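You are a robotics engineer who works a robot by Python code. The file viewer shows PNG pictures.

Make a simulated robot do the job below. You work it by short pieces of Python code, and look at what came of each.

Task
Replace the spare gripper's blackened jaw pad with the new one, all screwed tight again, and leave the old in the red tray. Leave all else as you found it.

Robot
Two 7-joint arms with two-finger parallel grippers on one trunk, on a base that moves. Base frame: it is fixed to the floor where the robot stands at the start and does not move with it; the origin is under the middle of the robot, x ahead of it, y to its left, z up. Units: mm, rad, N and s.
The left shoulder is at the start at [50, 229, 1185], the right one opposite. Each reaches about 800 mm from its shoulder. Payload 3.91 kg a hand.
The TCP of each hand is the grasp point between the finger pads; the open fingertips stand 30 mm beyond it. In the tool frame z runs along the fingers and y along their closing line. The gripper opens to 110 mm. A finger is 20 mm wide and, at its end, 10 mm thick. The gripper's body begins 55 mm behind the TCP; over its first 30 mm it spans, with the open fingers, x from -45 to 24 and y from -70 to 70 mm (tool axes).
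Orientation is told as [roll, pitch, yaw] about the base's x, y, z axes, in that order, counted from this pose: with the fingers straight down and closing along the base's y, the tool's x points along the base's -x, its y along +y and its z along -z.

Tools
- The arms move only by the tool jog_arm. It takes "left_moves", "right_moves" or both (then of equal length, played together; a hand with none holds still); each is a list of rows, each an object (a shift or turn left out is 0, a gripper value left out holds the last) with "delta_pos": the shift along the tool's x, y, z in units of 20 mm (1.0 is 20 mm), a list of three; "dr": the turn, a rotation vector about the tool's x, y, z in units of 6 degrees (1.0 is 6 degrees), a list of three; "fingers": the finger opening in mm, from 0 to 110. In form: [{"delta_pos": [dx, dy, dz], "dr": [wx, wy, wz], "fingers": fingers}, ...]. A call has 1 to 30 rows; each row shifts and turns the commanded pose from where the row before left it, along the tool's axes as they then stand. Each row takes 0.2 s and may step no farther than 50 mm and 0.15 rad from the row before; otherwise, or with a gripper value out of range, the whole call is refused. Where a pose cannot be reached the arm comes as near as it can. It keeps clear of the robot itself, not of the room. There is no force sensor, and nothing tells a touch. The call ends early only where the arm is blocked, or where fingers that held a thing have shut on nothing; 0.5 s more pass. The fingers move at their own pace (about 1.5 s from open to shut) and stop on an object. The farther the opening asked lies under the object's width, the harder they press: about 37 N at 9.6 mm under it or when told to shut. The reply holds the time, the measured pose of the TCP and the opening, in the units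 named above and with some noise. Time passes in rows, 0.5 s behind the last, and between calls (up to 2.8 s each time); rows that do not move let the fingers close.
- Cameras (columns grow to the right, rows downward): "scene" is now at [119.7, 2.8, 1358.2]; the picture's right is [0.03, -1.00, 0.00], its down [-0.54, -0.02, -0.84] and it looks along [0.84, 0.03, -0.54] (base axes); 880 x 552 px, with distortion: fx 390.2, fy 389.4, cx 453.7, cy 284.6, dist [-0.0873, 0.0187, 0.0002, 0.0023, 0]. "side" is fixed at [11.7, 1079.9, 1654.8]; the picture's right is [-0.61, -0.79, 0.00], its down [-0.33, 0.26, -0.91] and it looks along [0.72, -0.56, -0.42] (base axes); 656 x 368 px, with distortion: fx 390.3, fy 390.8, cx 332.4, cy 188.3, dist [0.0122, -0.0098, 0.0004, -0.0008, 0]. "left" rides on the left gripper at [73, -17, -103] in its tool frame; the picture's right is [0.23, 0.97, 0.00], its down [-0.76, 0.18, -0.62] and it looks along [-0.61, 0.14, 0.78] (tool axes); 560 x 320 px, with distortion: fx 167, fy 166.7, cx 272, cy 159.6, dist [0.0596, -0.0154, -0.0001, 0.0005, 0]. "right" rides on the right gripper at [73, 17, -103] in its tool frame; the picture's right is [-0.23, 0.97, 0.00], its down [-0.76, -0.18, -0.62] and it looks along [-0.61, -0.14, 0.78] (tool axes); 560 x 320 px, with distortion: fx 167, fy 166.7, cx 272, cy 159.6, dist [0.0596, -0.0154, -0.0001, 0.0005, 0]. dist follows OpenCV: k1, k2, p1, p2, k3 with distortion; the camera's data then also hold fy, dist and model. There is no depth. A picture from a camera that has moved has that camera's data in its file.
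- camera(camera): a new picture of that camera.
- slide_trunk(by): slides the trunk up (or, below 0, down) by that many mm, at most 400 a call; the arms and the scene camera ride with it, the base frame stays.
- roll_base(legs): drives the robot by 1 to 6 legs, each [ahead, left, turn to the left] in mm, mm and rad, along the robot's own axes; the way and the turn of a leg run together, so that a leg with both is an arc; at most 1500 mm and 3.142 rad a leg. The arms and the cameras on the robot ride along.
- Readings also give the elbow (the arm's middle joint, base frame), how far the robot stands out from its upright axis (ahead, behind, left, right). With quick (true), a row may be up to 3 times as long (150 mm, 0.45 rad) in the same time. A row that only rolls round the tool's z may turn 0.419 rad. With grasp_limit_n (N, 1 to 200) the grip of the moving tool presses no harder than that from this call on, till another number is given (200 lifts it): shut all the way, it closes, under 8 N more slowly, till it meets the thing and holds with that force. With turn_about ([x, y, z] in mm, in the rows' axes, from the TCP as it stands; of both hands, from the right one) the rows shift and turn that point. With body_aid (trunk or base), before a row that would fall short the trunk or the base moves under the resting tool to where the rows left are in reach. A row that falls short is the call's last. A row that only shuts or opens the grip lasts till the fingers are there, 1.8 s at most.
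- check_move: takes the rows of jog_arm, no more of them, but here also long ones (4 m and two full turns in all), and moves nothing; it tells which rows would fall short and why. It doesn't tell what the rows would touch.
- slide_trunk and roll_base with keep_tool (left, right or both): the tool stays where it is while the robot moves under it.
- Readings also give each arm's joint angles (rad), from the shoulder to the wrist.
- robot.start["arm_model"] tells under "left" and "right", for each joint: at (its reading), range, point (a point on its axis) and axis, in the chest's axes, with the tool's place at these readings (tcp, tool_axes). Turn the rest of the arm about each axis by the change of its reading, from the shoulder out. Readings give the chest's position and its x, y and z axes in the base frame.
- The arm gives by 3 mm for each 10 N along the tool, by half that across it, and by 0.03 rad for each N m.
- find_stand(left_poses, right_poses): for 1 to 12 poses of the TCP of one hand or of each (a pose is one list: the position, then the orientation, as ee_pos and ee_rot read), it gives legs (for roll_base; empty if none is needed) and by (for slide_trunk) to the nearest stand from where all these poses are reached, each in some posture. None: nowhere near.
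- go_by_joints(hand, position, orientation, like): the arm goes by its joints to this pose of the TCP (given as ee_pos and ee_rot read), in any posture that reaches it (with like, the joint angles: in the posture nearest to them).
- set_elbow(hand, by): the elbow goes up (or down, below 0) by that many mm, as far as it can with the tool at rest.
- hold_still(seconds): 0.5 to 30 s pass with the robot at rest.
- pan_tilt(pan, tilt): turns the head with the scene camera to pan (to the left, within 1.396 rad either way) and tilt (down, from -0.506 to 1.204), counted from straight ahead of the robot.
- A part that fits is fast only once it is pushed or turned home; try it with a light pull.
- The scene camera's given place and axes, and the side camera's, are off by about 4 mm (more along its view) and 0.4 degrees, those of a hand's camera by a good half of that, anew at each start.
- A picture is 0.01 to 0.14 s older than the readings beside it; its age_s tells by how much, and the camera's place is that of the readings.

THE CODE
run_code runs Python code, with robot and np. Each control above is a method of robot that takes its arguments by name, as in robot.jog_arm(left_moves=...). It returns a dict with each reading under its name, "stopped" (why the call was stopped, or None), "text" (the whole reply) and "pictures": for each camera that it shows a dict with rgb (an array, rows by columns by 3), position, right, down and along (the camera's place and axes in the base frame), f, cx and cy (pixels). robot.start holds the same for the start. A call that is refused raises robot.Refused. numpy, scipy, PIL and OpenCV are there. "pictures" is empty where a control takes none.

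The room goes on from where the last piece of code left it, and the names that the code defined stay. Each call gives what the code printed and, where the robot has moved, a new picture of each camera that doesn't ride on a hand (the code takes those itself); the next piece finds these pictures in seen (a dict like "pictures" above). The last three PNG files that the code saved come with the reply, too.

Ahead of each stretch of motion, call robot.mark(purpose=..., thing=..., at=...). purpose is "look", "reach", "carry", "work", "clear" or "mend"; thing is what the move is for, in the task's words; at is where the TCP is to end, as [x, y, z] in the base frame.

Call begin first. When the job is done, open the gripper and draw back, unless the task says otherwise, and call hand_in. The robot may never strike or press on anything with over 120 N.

Request:
begin()

```text
The code runs in /workdir/runs/start0.
time_s: 0.0
left_ee_pos: [315.8, 332.8, 1090.9]
left_ee_rot: [0.0, 0.001, 0.0]
left_opening: 110.0
left_joint angles: [-0.094, 1.908, 0.302, 2.243, -1.185, 1.513, -2.412]
left_elbow: [80.0, 519.3, 1288.4]
right_ee_pos: [416.0, -30.8, 1143.5]
right_ee_rot: [0.002, 0.0, 0.0]
right_opening: 110.1
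right_joint angles: [1.806, 0.333, -1.386, 1.66, -1.319, 1.805, -1.763]
right_elbow: [339.0, -312.9, 1257.5]
trunk travel left (down, up): [-405.0, 98.0]
robot x, y, heading: [-2.4, -1.0, -0.003]
stands out: [460.0, 295.0, 592.0, 372.0]
chest position: [-0.2, 0.1, 1185.5]
chest axes: [[1.0, 0.0, 0.0], [0.0, 1.0, 0.0], [0.0, 0.0, 1.0]]
head pan, tilt: [0.031, 0.565]
at 0 s; pictures: scene, side
```

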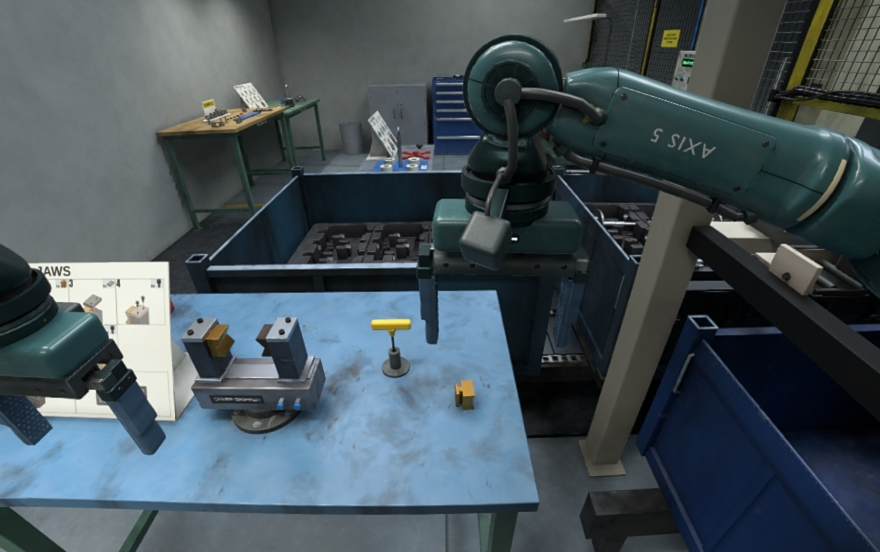

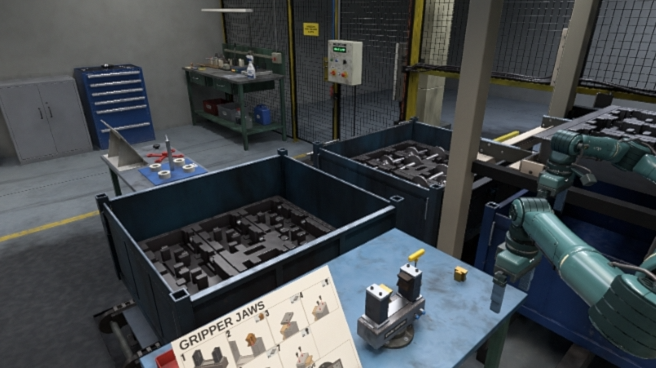

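```python
from PIL import Image
import cv2, json
print(robot.start.keys())
print(robot.start['text'])
print(json.dumps(robot.start['arm_model'],default=str)[:3000])
def save(p,name,crop=None,s=1):
    im=Image.fromarray(p['rgb'] if isinstance(p,dict) else p)
    if crop: im=im.crop(crop)
    if s!=1: im=im.resize((int(im.width*s),int(im.height*s)),Image.LANCZOS)
    im.save(name)
r=robot.camera(camera='left'); print(r['text']); pl=r['pictures']['left']; print({k:v for k,v in pl.items() if k!='rgb'})
pr=robot.camera(camera='right')['pictures']['right']
ps=robot.camera(camera='scene')['pictures']['scene']
pd=robot.camera(camera='side')['pictures']['side']
save(pl,'l.png',s=2);save(pr,'r.png',s=2);save(ps,'s.png',crop=(0,240,540,520),s=3)
```

```text
dict_keys(['stopped', 'text', 'time_s', 'left_ee_pos', 'left_ee_rot', 'left_opening', 'left_joint angles', 'left_elbow', 'right_ee_pos', 'right_ee_rot', 'right_opening', 'right_joint angles', 'right_elbow', 'trunk travel left (down, up)', 'robot x, y, heading', 'stands out', 'chest position', 'chest axes', 'head pan, tilt', 'pictures', 'arm_model'])
time_s: 0.0
left_ee_pos: [315.8, 332.8, 1090.9]
left_ee_rot: [0.0, 0.001, 0.0]
left_opening: 110.0
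left_joint angles: [-0.094, 1.908, 0.302, 2.243, -1.185, 1.513, -2.412]
left_elbow: [80.0, 519.3, 1288.4]
right_ee_pos: [416.0, -30.8, 1143.5]
right_ee_rot: [0.002, 0.0, 0.0]
right_opening: 110.1
right_joint angles: [1.806, 0.333, -1.386, 1.66, -1.319, 1.805, -1.763]
right_elbow: [339.0, -312.9, 1257.5]
trunk travel left (down, up): [-405.0, 98.0]
robot x, y, heading: [-2.4, -1.0, -0.003]
stands out: [460.0, 295.0, 592.0, 372.0]
chest position: [-0.2, 0.1, 1185.5]
chest axes: [[1.0, 0.0, 0.0], [0.0, 1.0, 0.0], [0.0, 0.0, 1.0]]
head pan, tilt: [0.031, 0.565]
{"left": {"at": [-0.09495, 1.90782, 0.30281, 2.24292, -1.18508, 1.51407, -2.41292], "range": [[-1.15192, 2.96706], [-0.40143, 2.56563], [-2.56563, 2.56563], [0.03491, 2.51327], [-2.86234, 2.86234], [-2.00713, 2.00713], [-3.00197, 3.00197]], "point": [[50.0, 164.6, 0.0], [50.0, 229.0, 0.0], [52.9, 316.8, 30.6], [79.3, 519.6, 105.8], [163.4, 469.3, 107.9], [315.4, 333.7, 96.4], [315.4, 333.7, 41.4]], "axis": [[0.0, -1.0, 0.0], [0.9955, 0.0, -0.0948], [-0.0314, -0.9437, -0.3292], [0.2114, 0.3157, -0.925], [-0.7449, 0.6648, 0.0566], [0.6659, 0.7461, 0.0], [0.0, 0.0001, 1.0]], "slides": [false, false, false, false, false, false, false], "tcp": [315.4, 333.7, -93.6], "tool_axes": [[-1.0, -0.0001, 0.0], [-0.0001, 1.0, -0.0001], [0.0, -0.0001, -1.0]]}, "right": {"at": [1.80624, 0.33353, -1.38632, 1.66033, -1.31947, 1.80432, -1.76331], "range": [[-1.15192, 2.96706], [-0.40143, 2.56563], [-2.56563, 2.56563], [0.03491, 2.51327], [-2.86234, 2.86234], [-2.00713, 2.00713], [-3.00197, 3.00197]], "point": [[50.0, -164.6, 0.0], [50.0, -229.0, 0.0], [135.4, -259.4, 20.5], [340.2, -311.9, 73.4], [377.0, -225.1, 100.6], [415.1, -30.4, 148.1], [415.1, -30.4, 93.1]], "axis": [[0.0, -1.0, 0.0], [0.2333, 0.0, -0.9724], [0.9188, -0.3274, 0.2205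], [-0.2878, -0.1733, 0.9419], [0.1869, 0.9544, 0.2327], [-0.9814, 0.1922, -0.0003], [0.0006, 0.0013, -1.0]], "slides": [false, false, false, false, false, false, false], "tcp": [415.2, -30.2, -41.9], "tool_axes": [[-1.0, 0.0008, -0.0006], [0.0008, 1.0, 0.0013], [0.0006, 0.0013, -1.0]]}}
taken
{'position': array([ 241.8,  316. , 1192.7]), 'right': array([-2.284e-01,  9.735e-01, -3.000e-04]), 'down': array([0.7619, 0.179 , 0.6225]), 'along': array([ 0.6061,  0.142 , -0.7827]), 'f': 167.0, 'cx': 272.0, 'cy': 159.6, 'fy': 166.7, 'dist': array([ 0.0596, -0.0154, -0.0001,  0.0005,  0.    ]), 'model': 'radial', 'age_s': 0.091}
at 0 s; pictures: l.png, r.png, s.png
```

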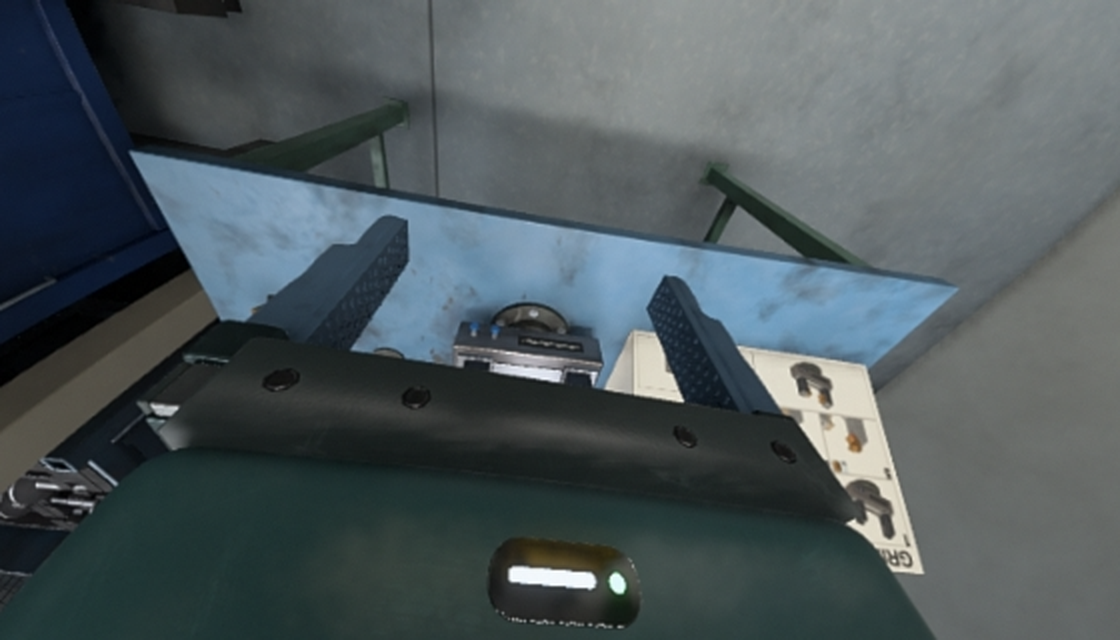

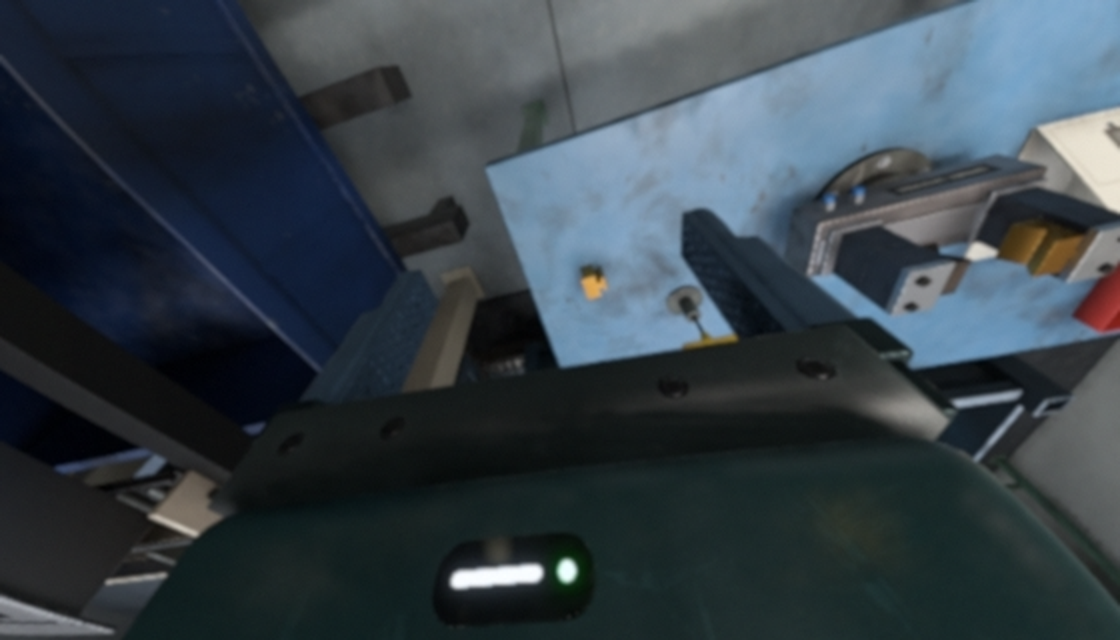

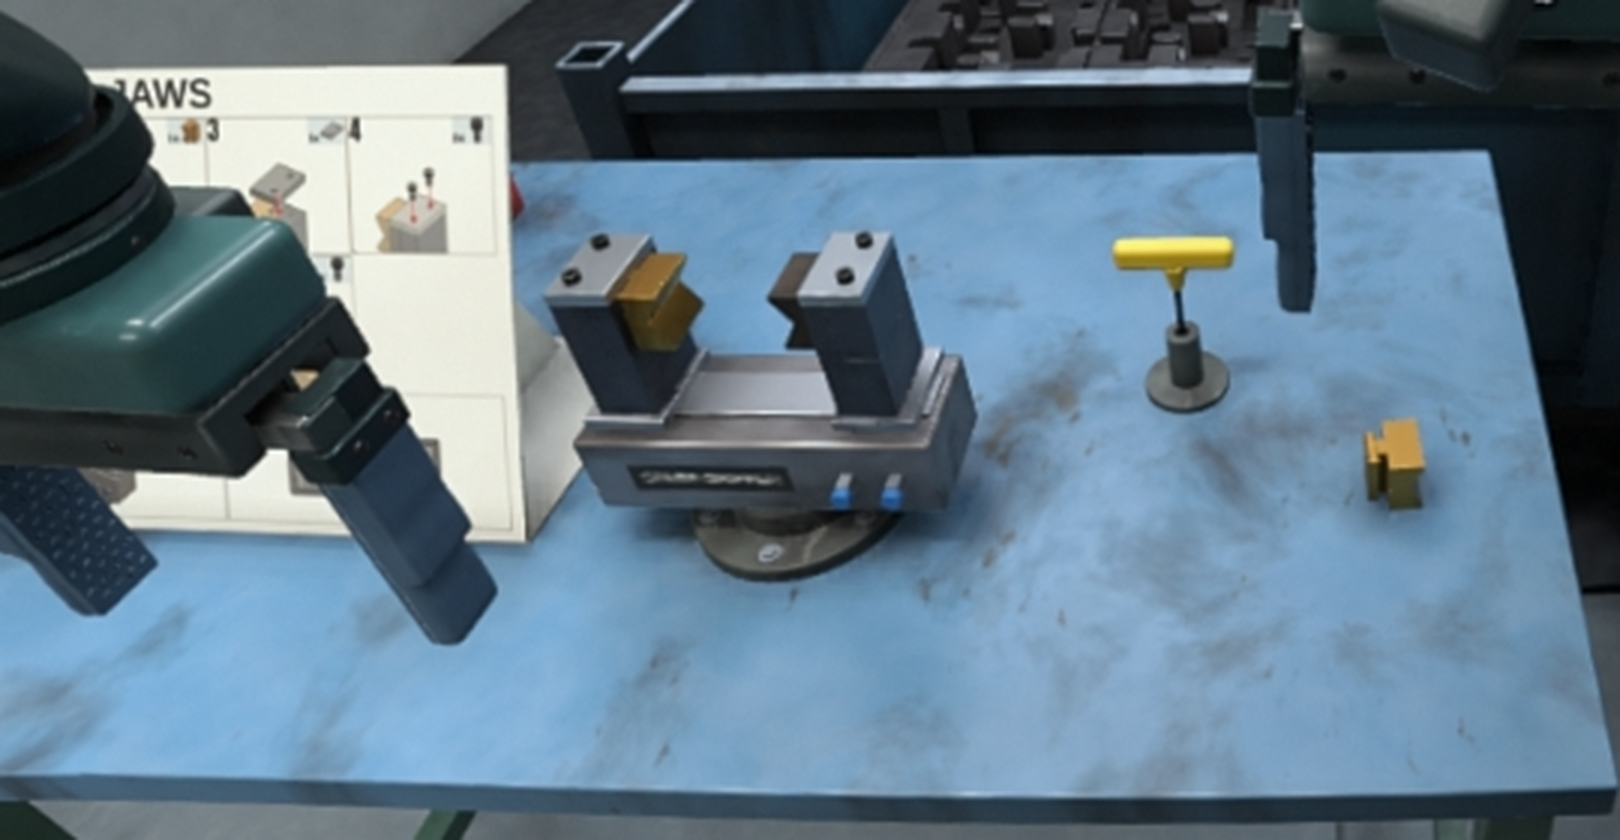

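```python
save(pd,'d.png',crop=(130,240,400,368),s=6)
save(pd,'d2.png',crop=(340,230,500,368),s=8)
save(ps,'s.png',crop=(170,300,340,440),s=8)
```

```text
at 0 s; pictures: d.png, d2.png, s.png
```

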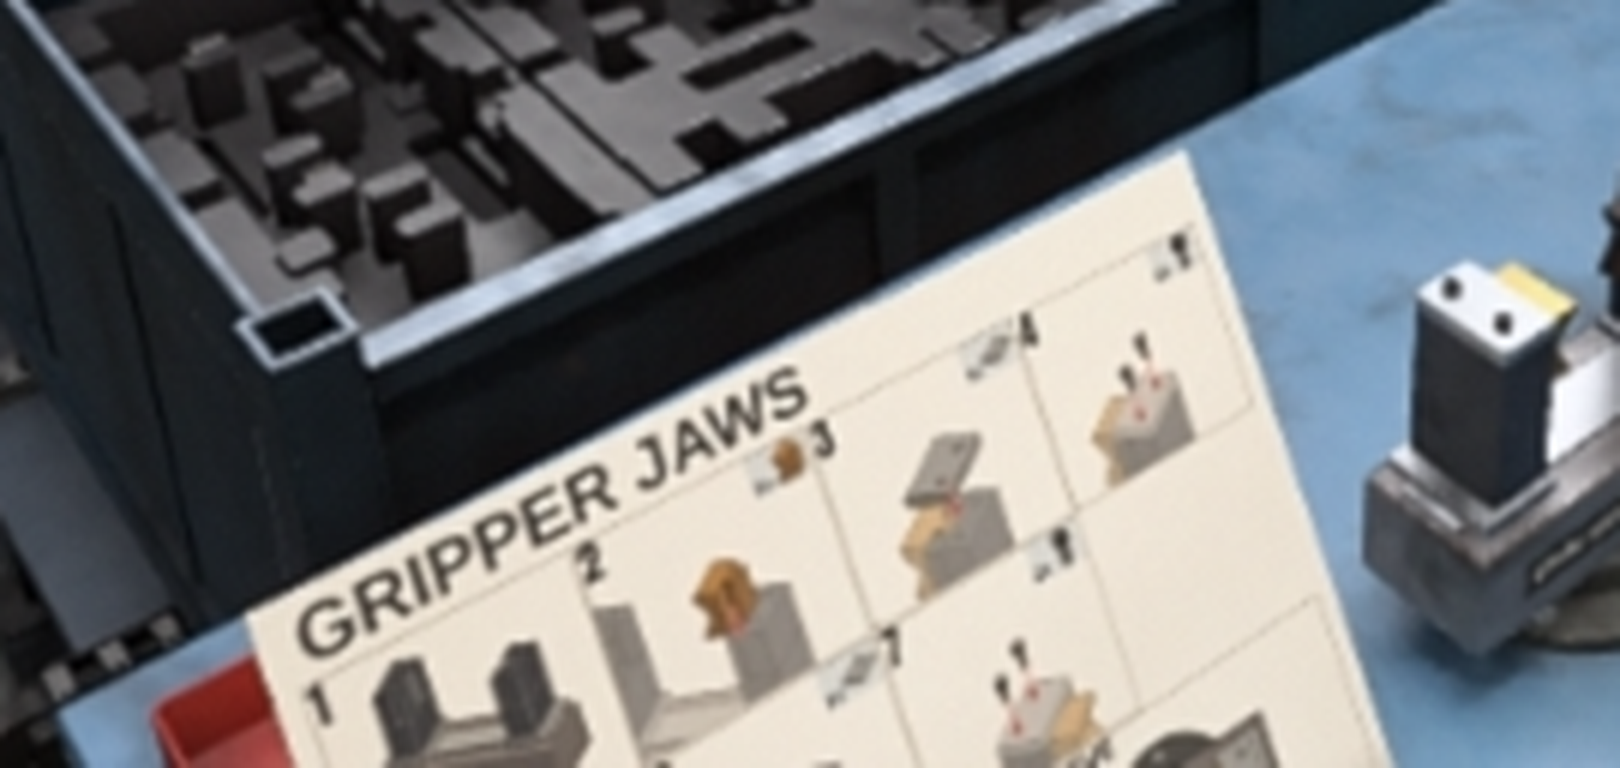

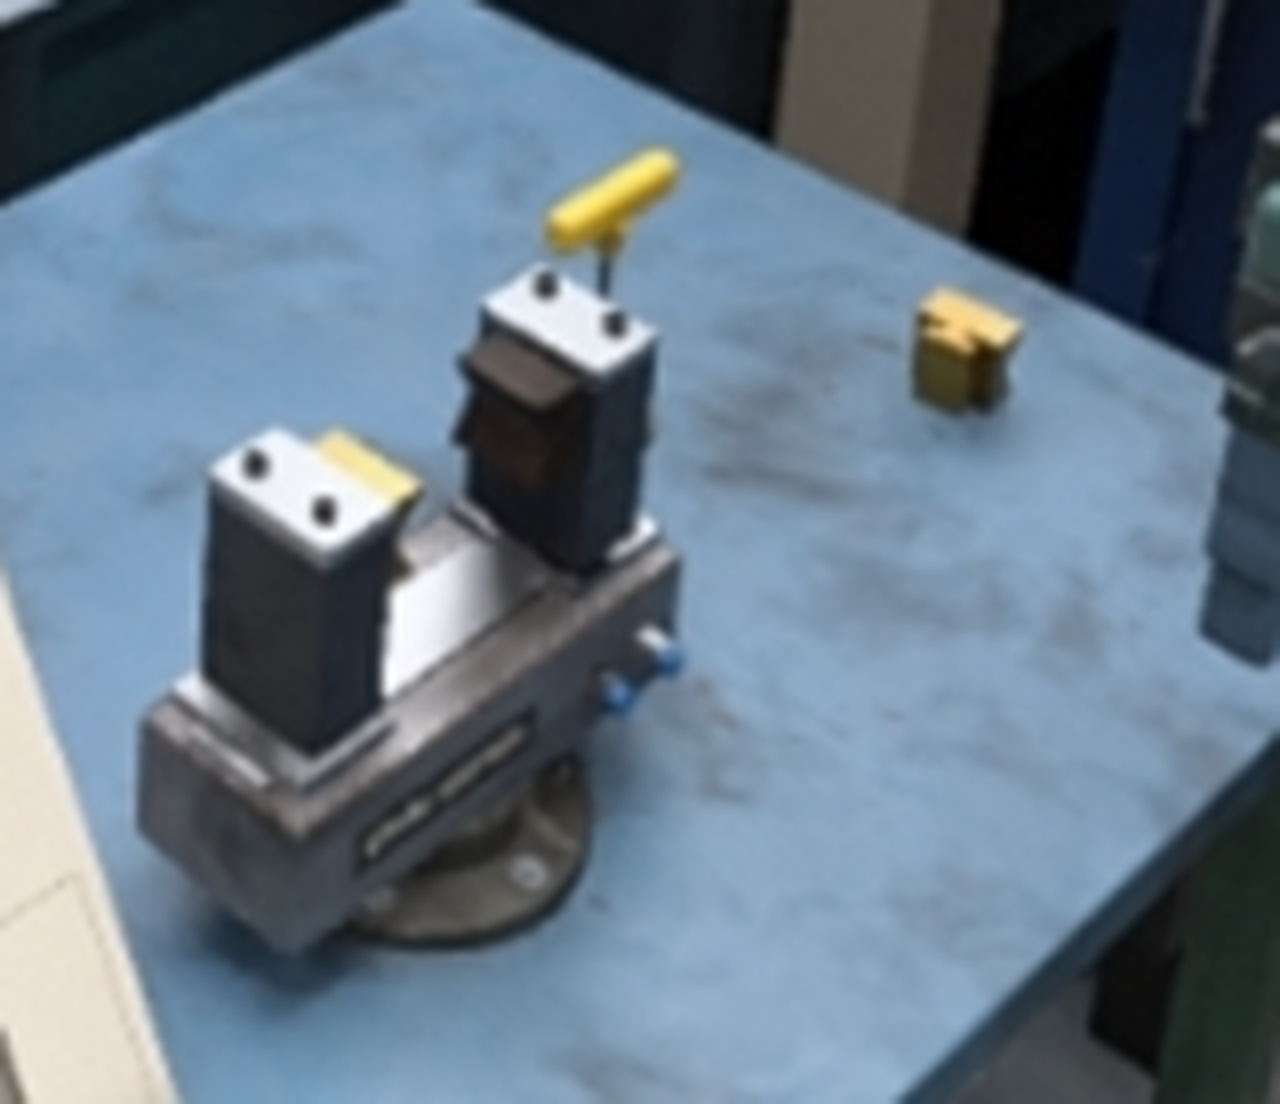

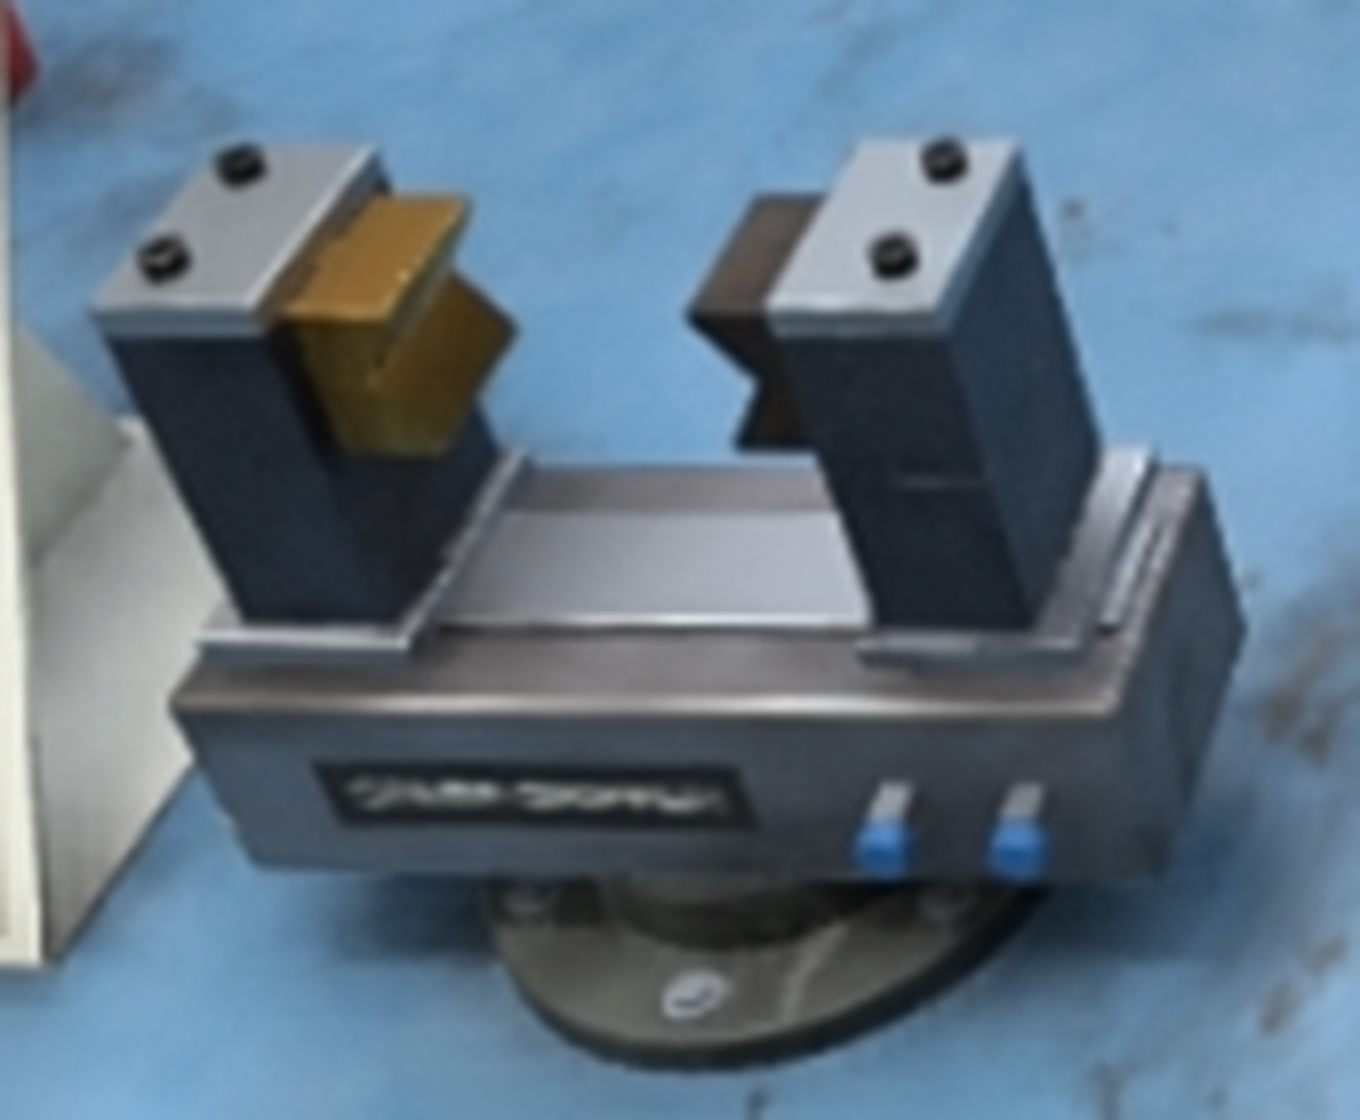

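```python
from scipy.spatial.transform import Rotation as Rot
from scipy.optimize import least_squares
np.set_printoptions(precision=3,suppress=True,linewidth=160)
def Kof(p): return np.array([[p['f'],0,p['cx']],[0,p.get('fy',p['f']),p['cy']],[0,0,1.]])
def Rof(p): return np.array([p['right'],p['down'],p['along']],float)  # world->cam
def ray(p,uv):
    x=cv2.undistortPointsIter(np.array([[uv]],float),Kof(p),np.array(p['dist'],float),None,None,(cv2.TERM_CRITERIA_COUNT|cv2.TERM_CRITERIA_EPS,100,1e-9))[0,0]
    d=Rof(p).T@np.array([x[0],x[1],1]); return np.array(p['position'],float),d/np.linalg.norm(d)
def proj(p,X):
    X=np.atleast_2d(np.array(X,float)); Xc=(X-np.array(p['position']))@Rof(p).T
    uv,_=cv2.projectPoints(Xc,np.zeros(3),np.zeros(3),Kof(p),np.array(p['dist'],float)); return uv[:,0]
def tri(*obs):
    A=np.zeros((3,3));b=np.zeros(3)
    for p,uv in obs:
        o,d=ray(p,uv);M=np.eye(3)-np.outer(d,d);A+=M;b+=M@o
    X=np.linalg.solve(A,b)
    return X,[np.round(proj(p,X)[0]-uv,2) for p,uv in obs]
def onz(p,uv,z):
    o,d=ray(p,uv);return o+d*(z-o[2])/d[2]
def cu(crop,s,u,v): return (crop[0]+(u+.5)/s-.5,crop[1]+(v+.5)/s-.5)
print({k:v for k,v in ps.items() if k!='rgb'});print({k:v for k,v in pd.items() if k!='rgb'})
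S=lambda u,v:(ps,cu((170,300),8,u,v)); D=lambda u,v:(pd,cu((340,230),8,u,v)); S3=lambda u,v:(ps,cu((0,240),3,u,v)); Rr=lambda u,v:(pr,cu((0,0),2,u,v))
for n,o in dict(Lnear=(S(165,257),D(324,510)),Lfar=(S(241,163),D(256,464)),Rnear=(S(894,255),D(615,324)),Rfar=(S(944,160),D(546,286)),
  Rnear3=(S(894,255),Rr(924,281)),Rfar3=(S(944,160),Rr(912,306)),key=(S3(1173,252),D(613,198)),padtop=(S3(1423,466),D(1023,326)),bolt=(S(693,995),D(529,873)),
  tabcorner=((ps,(538,502)),Rr(487,166)),tabc2=((ps,(538,502)),(pl,cu((0,0),2,131,151))),tabfar=(S3(1489,152),(pd,(395,228)))).items():
    print(n,*tri(*o))
```

```text
{'position': array([ 119.7,    2.8, 1358.2]), 'right': array([ 0.031, -1.   ,  0.   ]), 'down': array([-0.535, -0.017, -0.845]), 'along': array([ 0.844,  0.026, -0.535]), 'f': 390.2, 'cx': 453.7, 'cy': 284.6, 'fy': 389.4, 'dist': array([-0.087,  0.019,  0.   ,  0.002,  0.   ]), 'model': 'radial', 'age_s': 0.1}
{'position': array([  11.7, 1079.9, 1654.8]), 'right': array([-0.612, -0.791,  0.   ]), 'down': array([-0.33 ,  0.255, -0.909]), 'along': array([ 0.719, -0.556, -0.417]), 'f': 390.3, 'cx': 332.4, 'cy': 188.3, 'fy': 390.8, 'dist': array([ 0.012, -0.01 ,  0.   , -0.001,  0.   ]), 'model': 'radial', 'age_s': 0.069}
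Lnear [596.913 463.397 954.924] [array([ 0.32, -1.19]), array([0.28, 0.72])]
Lfar [628.809 465.191 955.096] [array([ 0.25, -0.97]), array([0.22, 0.6 ])]
Rnear [607.293 304.887 953.426] [array([ 0.28, -1.24]), array([0.26, 0.68])]
Rfar [639.504 306.923 953.196] [array([ 0.22, -1.  ]), array([0.2 , 0.56])]
Rnear3 [605.215 304.807 953.634] [array([-0.19, -0.55]), array([-0.43, -0.36])]
Rfar3 [636.106 305.872 954.476] [array([-0.11, -0.38]), array([-0.27, -0.26])]
key [735.952 148.739 874.208] [array([ 0.21, -1.08]), array([0.2 , 0.61])]
padtop [630.654 -20.    790.716] [array([ 0.21, -1.71]), array([0.41, 0.82])]
bolt [559.305 381.605 770.266] [array([ 0.38, -1.51]), array([0.48, 0.87])]
tabcorner [ 446.87  -119.246  743.4  ] [array([-0.78,  0.09]), array([-0.43,  0.15])]
tabc2 [ 442.178 -117.854  759.52 ] [array([ 0.04, -2.31]), array([ 0.18, -1.5 ])]
tabfar [1056.435  -89.051  747.536] [array([ 0.03, -0.08]), array([0.01, 0.04])]
at 0 s; pictures: none, as the robot has not moved
```

```python
import time
def shot(cam,n=6):
    acc=None
    for i in range(n):
        p=robot.camera(camera=cam)['pictures'][cam]
        a=p['rgb'].astype(np.float32)
        if acc is None: acc=a; P={k:np.array(p[k],float) for k in('position','right','down','along')}
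        else:
            acc+=a
            for k in P:P[k]=P[k]+np.array(p[k])
    q=dict(p);q['fl']=acc/n;q['rgb']=np.clip(acc/n+.5,0,255).astype(np.uint8)
    for k in P:q[k]=P[k]/n
    U,_,Vt=np.linalg.svd(Rof(q));M=U@Vt;q['right'],q['down'],q['along']=M
    return q
t=time.time()
ps0=shot('scene',8);pd0=shot('side',8);pr0=shot('right',4);pl0=shot('left',4)
print(time.time()-t)
r=robot.camera(camera='scene');print({k:v for k,v in r.items() if k!='pictures'})
save(ps0,'s.png',crop=(360,305,490,420),s=10)
D6=lambda u,v:(pd,cu((130,240),6,u,v))
print('card top right',tri(S3(507,66),D6(1184,152)))
print('card bot right',onz(ps,S3(527,542)[1],755))
print('card top left',onz(pd,D6(246,612)[1],1040))
print('tray',onz(pd,D6(152,712)[1],785),onz(ps,S3(522,205)[1],757),onz(ps,S3(510,172)[1],785),onz(pr,Rr(1075,315)[1],757))
save(pr0,'r.png',crop=(380,50,560,200),s=7)
im=Image.fromarray(pl0['rgb']).crop((300,150,480,300)).rotate(180).resize((1260,1050),Image.LANCZOS);im.save('l.png')
```

```text
9.648329734802246
{'stopped': None, 'text': 'taken', 'taken': ''}
card top right (array([ 713.03 ,  555.924, 1023.48 ]), [array([ 0.1 , -0.44]), array([0.08, 0.3 ])])
card bot right [563.572 556.265 755.   ]
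card top left [ 682.151  976.607 1040.   ]
tray [926.414 985.97  785.   ] [923.915 799.391 757.   ] [936.267 808.354 785.   ] [925.169 806.154 757.   ]
at 0 s; pictures: s.png, r.png, l.png
```

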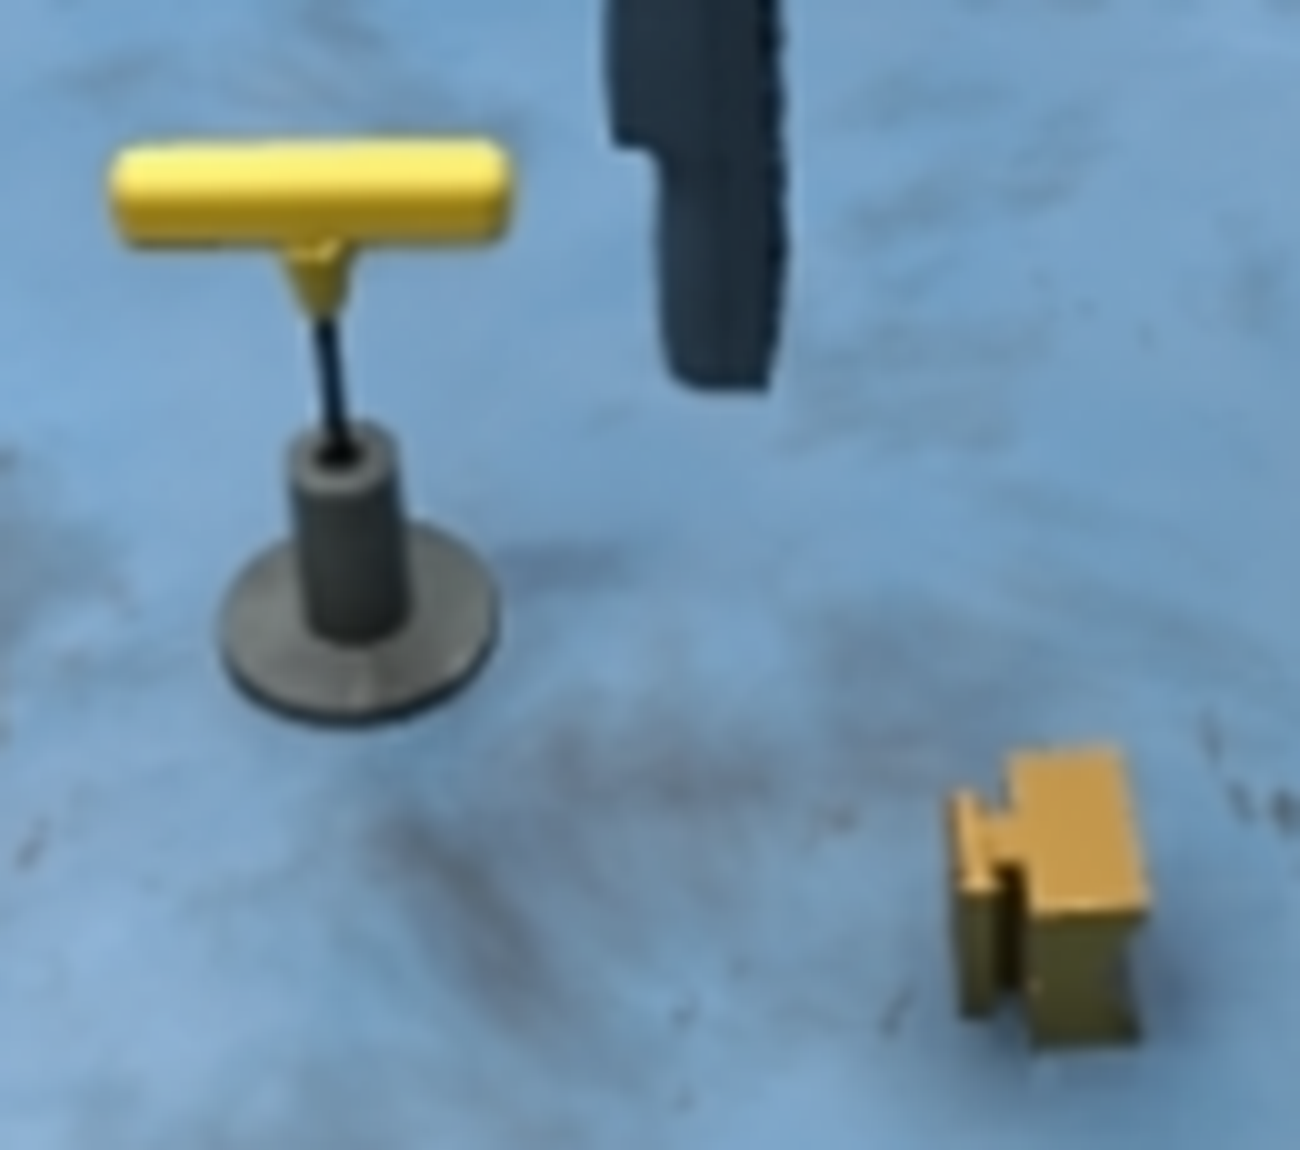

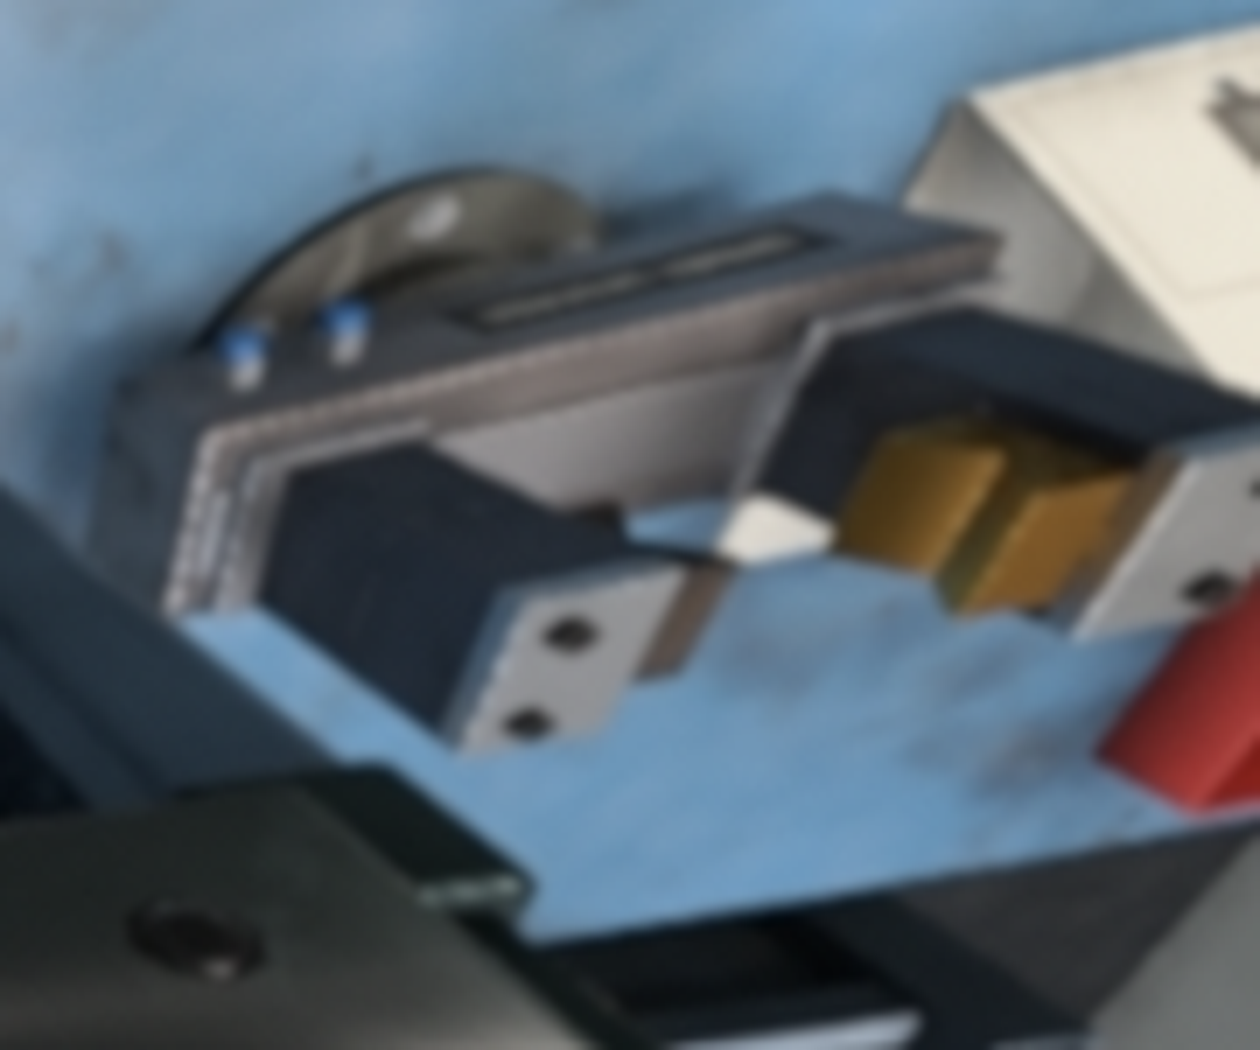

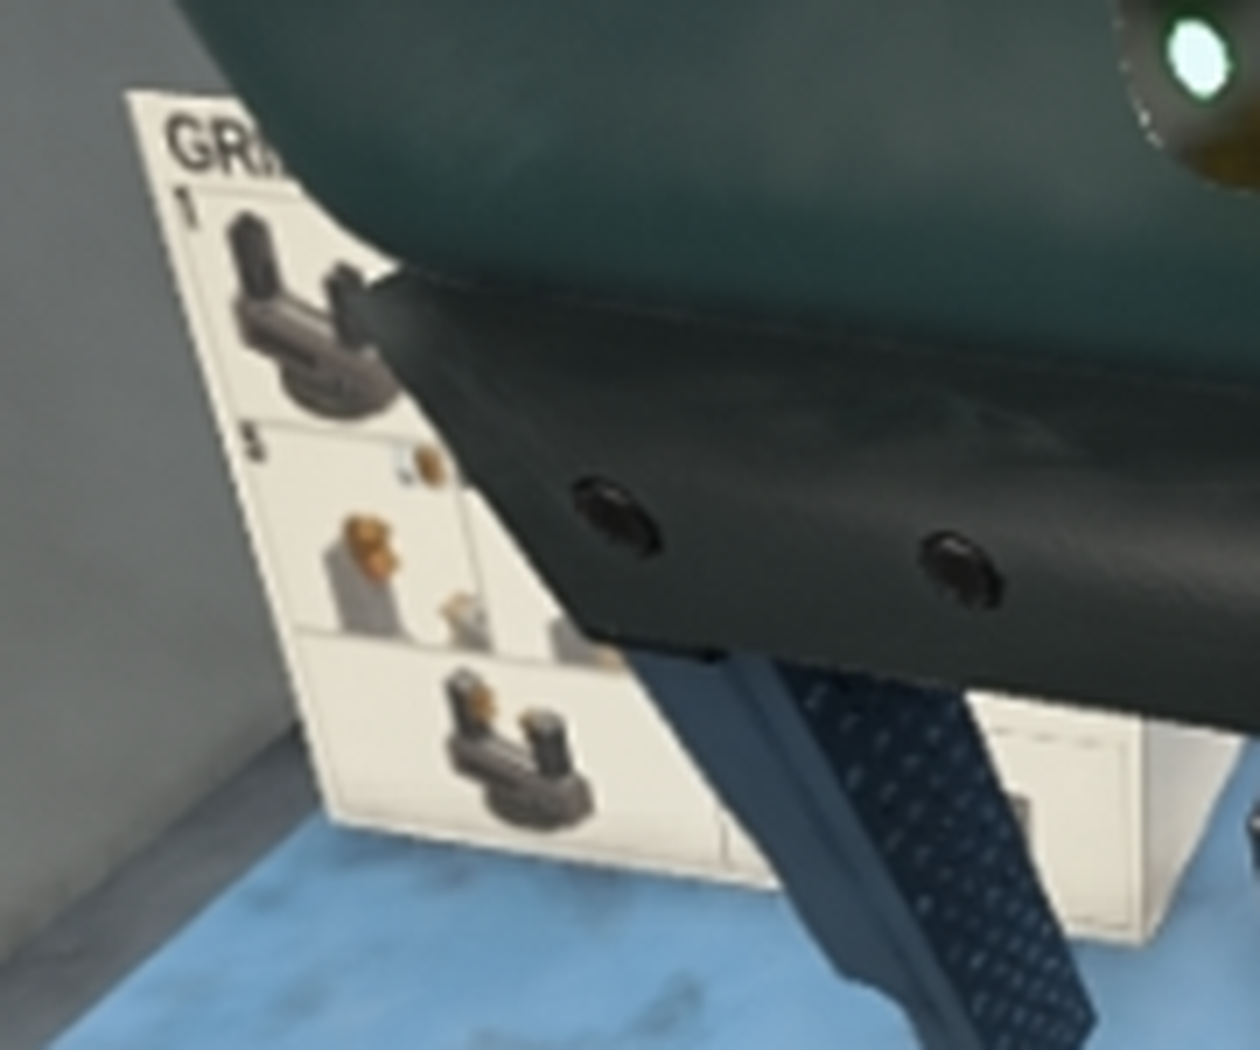

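```python
AM=robot.start['arm_model']
def fk(h,q,full=False):
    m=AM[h];T=np.eye(4);pts=[]
    for i in range(7):
        a=np.array(m['axis'][i]);a/=np.linalg.norm(a);p=np.array(m['point'][i])
        pts.append(T[:3,:3]@p+T[:3,3])
        R=Rot.from_rotvec(a*(q[i]-m['at'][i])).as_matrix();E=np.eye(4);E[:3,:3]=R;E[:3,3]=p-R@p;T=T@E
    P=T[:3,:3]@np.array(m['tcp'])+T[:3,3];R=T[:3,:3]@np.array(m['tool_axes']).T
    return (P,R,np.array(pts)) if full else (P,R)
R0=np.diag([-1.,1,-1])
def Rrpy(r): return Rot.from_euler('xyz',r).as_matrix()@R0
def rpy(R): return Rot.from_matrix(R@R0.T).as_euler('xyz')
def Ry(deg): return Rrpy([0,0,np.radians(deg)])
def ik(h,P,R,chest,q0):
    lo,hi=np.array(AM[h]['range']).T
    def f(q):
        p,r=fk(h,q);return np.r_[p+chest-P,200*Rot.from_matrix(r@R.T).as_rotvec(),1.0*(q-q0)*np.array([1,1,1,1,1,1,.1])]
    s=least_squares(f,np.clip(q0,lo+1e-3,hi-1e-3),bounds=(lo,hi));return s.x,np.linalg.norm(s.fun[:6])
st=robot.start
qr=np.array(st['right_joint angles']);ql=np.array(st['left_joint angles'])
ch=np.array([190,280,1105.])
for n,h,P,y in [('key','right',(736,149,885),90),('key','right',(736,149,885),-90),('s1','right',(606,305,1075),0),('s2','right',(638,305,1110),0),('pad','right',(645,-10,800),90),('pad','right',(645,-10,800),-90),('slot','right',(620,345,955),90),('slot','right',(620,345,955),-90),('plate','left',(622,310,972),90),('plate','left',(622,310,972),-90),('plate','left',(622,310,972),0)]:
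    q0=(qr if h=='right' else ql).copy();q0[6]=0
    q,e=ik(h,np.array(P),Ry(y),ch,q0);print(n,h,y,q,round(e,2),fk(h,q,1)[2][3]+ch)
print('table L',onz(pl,cu((0,0),2,958,288),755),onz(pd,D6(58,708)[1],755))
print('legs',onz(pl,cu((0,0),2,714,176),0),onz(pl,cu((0,0),2,398,112),0))
print('wall',onz(pl,cu((0,0),2,1120,200),0),onz(pl,cu((0,0),2,890,385),0),onz(ps,(160,260),0))
```

```text
key right 90 [ 1.526  0.453 -1.596  1.32  -1.599  1.517  2.439] 0.0 [ 527.159  -66.625 1091.59 ]
key right -90 [ 1.526  0.453 -1.596  1.32  -1.599  1.517 -0.702] 0.0 [ 527.158  -66.631 1091.625]
s1 right 0 [ 1.836  0.156 -1.386  1.501 -1.318  1.808 -1.742] 0.0 [ 537.461   22.116 1189.607]
s2 right 0 [ 1.897  0.103 -1.381  1.294 -1.307  1.865 -1.879] 0.0 [ 532.757   38.771 1208.054]
pad right 90 [ 1.372  0.99  -1.673  1.733 -1.726  1.325  2.339] 0.01 [ 422.513 -197.303 1066.131]
pad right -90 [ 1.373  0.99  -1.675  1.733 -1.725  1.324 -0.803] 0.01 [ 422.547 -197.301 1066.285]
slot right 90 [ 1.647  0.058 -1.536  1.455 -1.5    1.618  2.972] 0.0 [ 549.645   53.112 1129.322]
slot right -90 [ 1.646  0.057 -1.536  1.455 -1.5    1.619 -0.17 ] 0.0 [ 549.655   53.142 1129.194]
plate left 90 [-1.152  2.566  1.276  1.929 -1.274  1.209 -0.293] 57.55 [ 489.416  661.778 1209.647]
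plate left -90 [-1.152  2.566  1.276  1.929 -1.274  1.209  2.849] 57.54 [ 489.416  661.778 1209.647]
plate left 0 [-1.152  2.566  1.276  1.929 -1.274  1.209 -1.864] 57.55 [ 489.416  661.778 1209.647]
table L [382.329 977.667 755.   ] [ 987.641 1017.058  755.   ]
legs [437.969 942.886   0.   ] [490.518 -77.021   0.   ]
wall [ 205.495 2328.09     0.   ] [1178.023 2353.437    0.   ] [2545.554 2335.301    0.   ]
at 0 s; pictures: none, as the robot has not moved
```

```python
robot.mark(purpose='reach',thing="spare gripper's blackened jaw pad",at=[606,250,1143])
r=robot.pan_tilt(pan=0.05,tilt=0.78)
r=robot.roll_base(legs=[[190,280,0]]);print(r['text'])
last=r
```

```text
time_s: 4.0
left_ee_pos: [499.9, 614.6, 1091.7]
left_ee_rot: [-0.002, 0.0, 0.009]
left_opening: 110.0
left_joint angles: [-0.094, 1.908, 0.302, 2.243, -1.185, 1.515, -2.414]
left_elbow: [261.2, 799.7, 1290.3]
right_ee_pos: [602.1, 250.8, 1142.4]
right_ee_rot: [0.003, 0.0, 0.007]
right_opening: 110.1
right_joint angles: [1.806, 0.333, -1.386, 1.66, -1.319, 1.805, -1.763]
right_elbow: [527.2, -29.5, 1256.6]
trunk travel left (down, up): [-405.0, 98.0]
robot x, y, heading: [182.9, 280.8, 0.01]
stands out: [461.0, 295.0, 592.0, 372.0]
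chest position: [187.7, 278.5, 1185.3]
chest axes: [[1.0, 0.0082, -0.0004], [-0.0082, 1.0, -0.0003], [0.0004, 0.0003, 1.0]]
head pan, tilt: [0.051, 0.778]
at 4 s; pictures: scene, side
```

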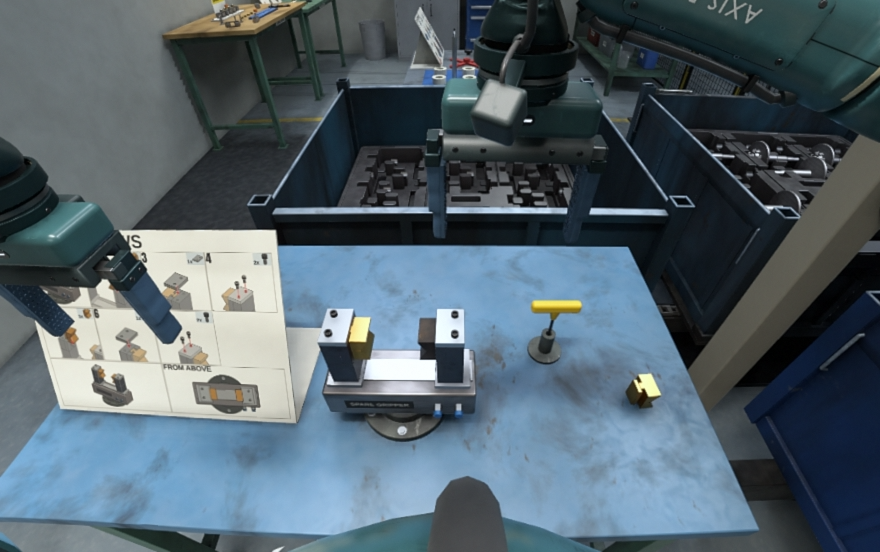

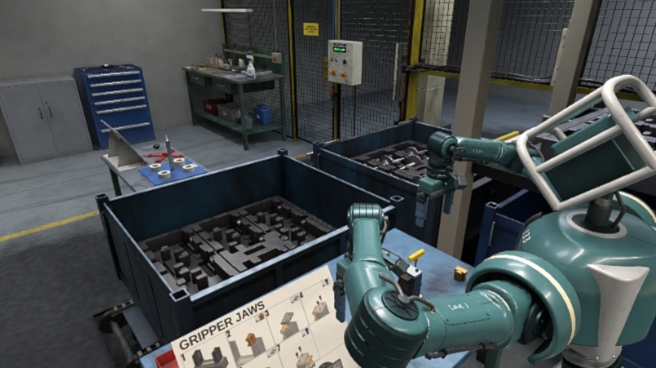

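```python
ps1=shot('scene',10);pr1=shot('right',6);pl1=shot('left',6)
save(ps1,'s.png',crop=(30,225,310,430),s=6)
save(ps1,'s2.png',crop=(400,300,490,400),s=12)
save(pr1,'r.png',s=3)
```

```text
at 4 s; pictures: s.png, s2.png, r.png
```

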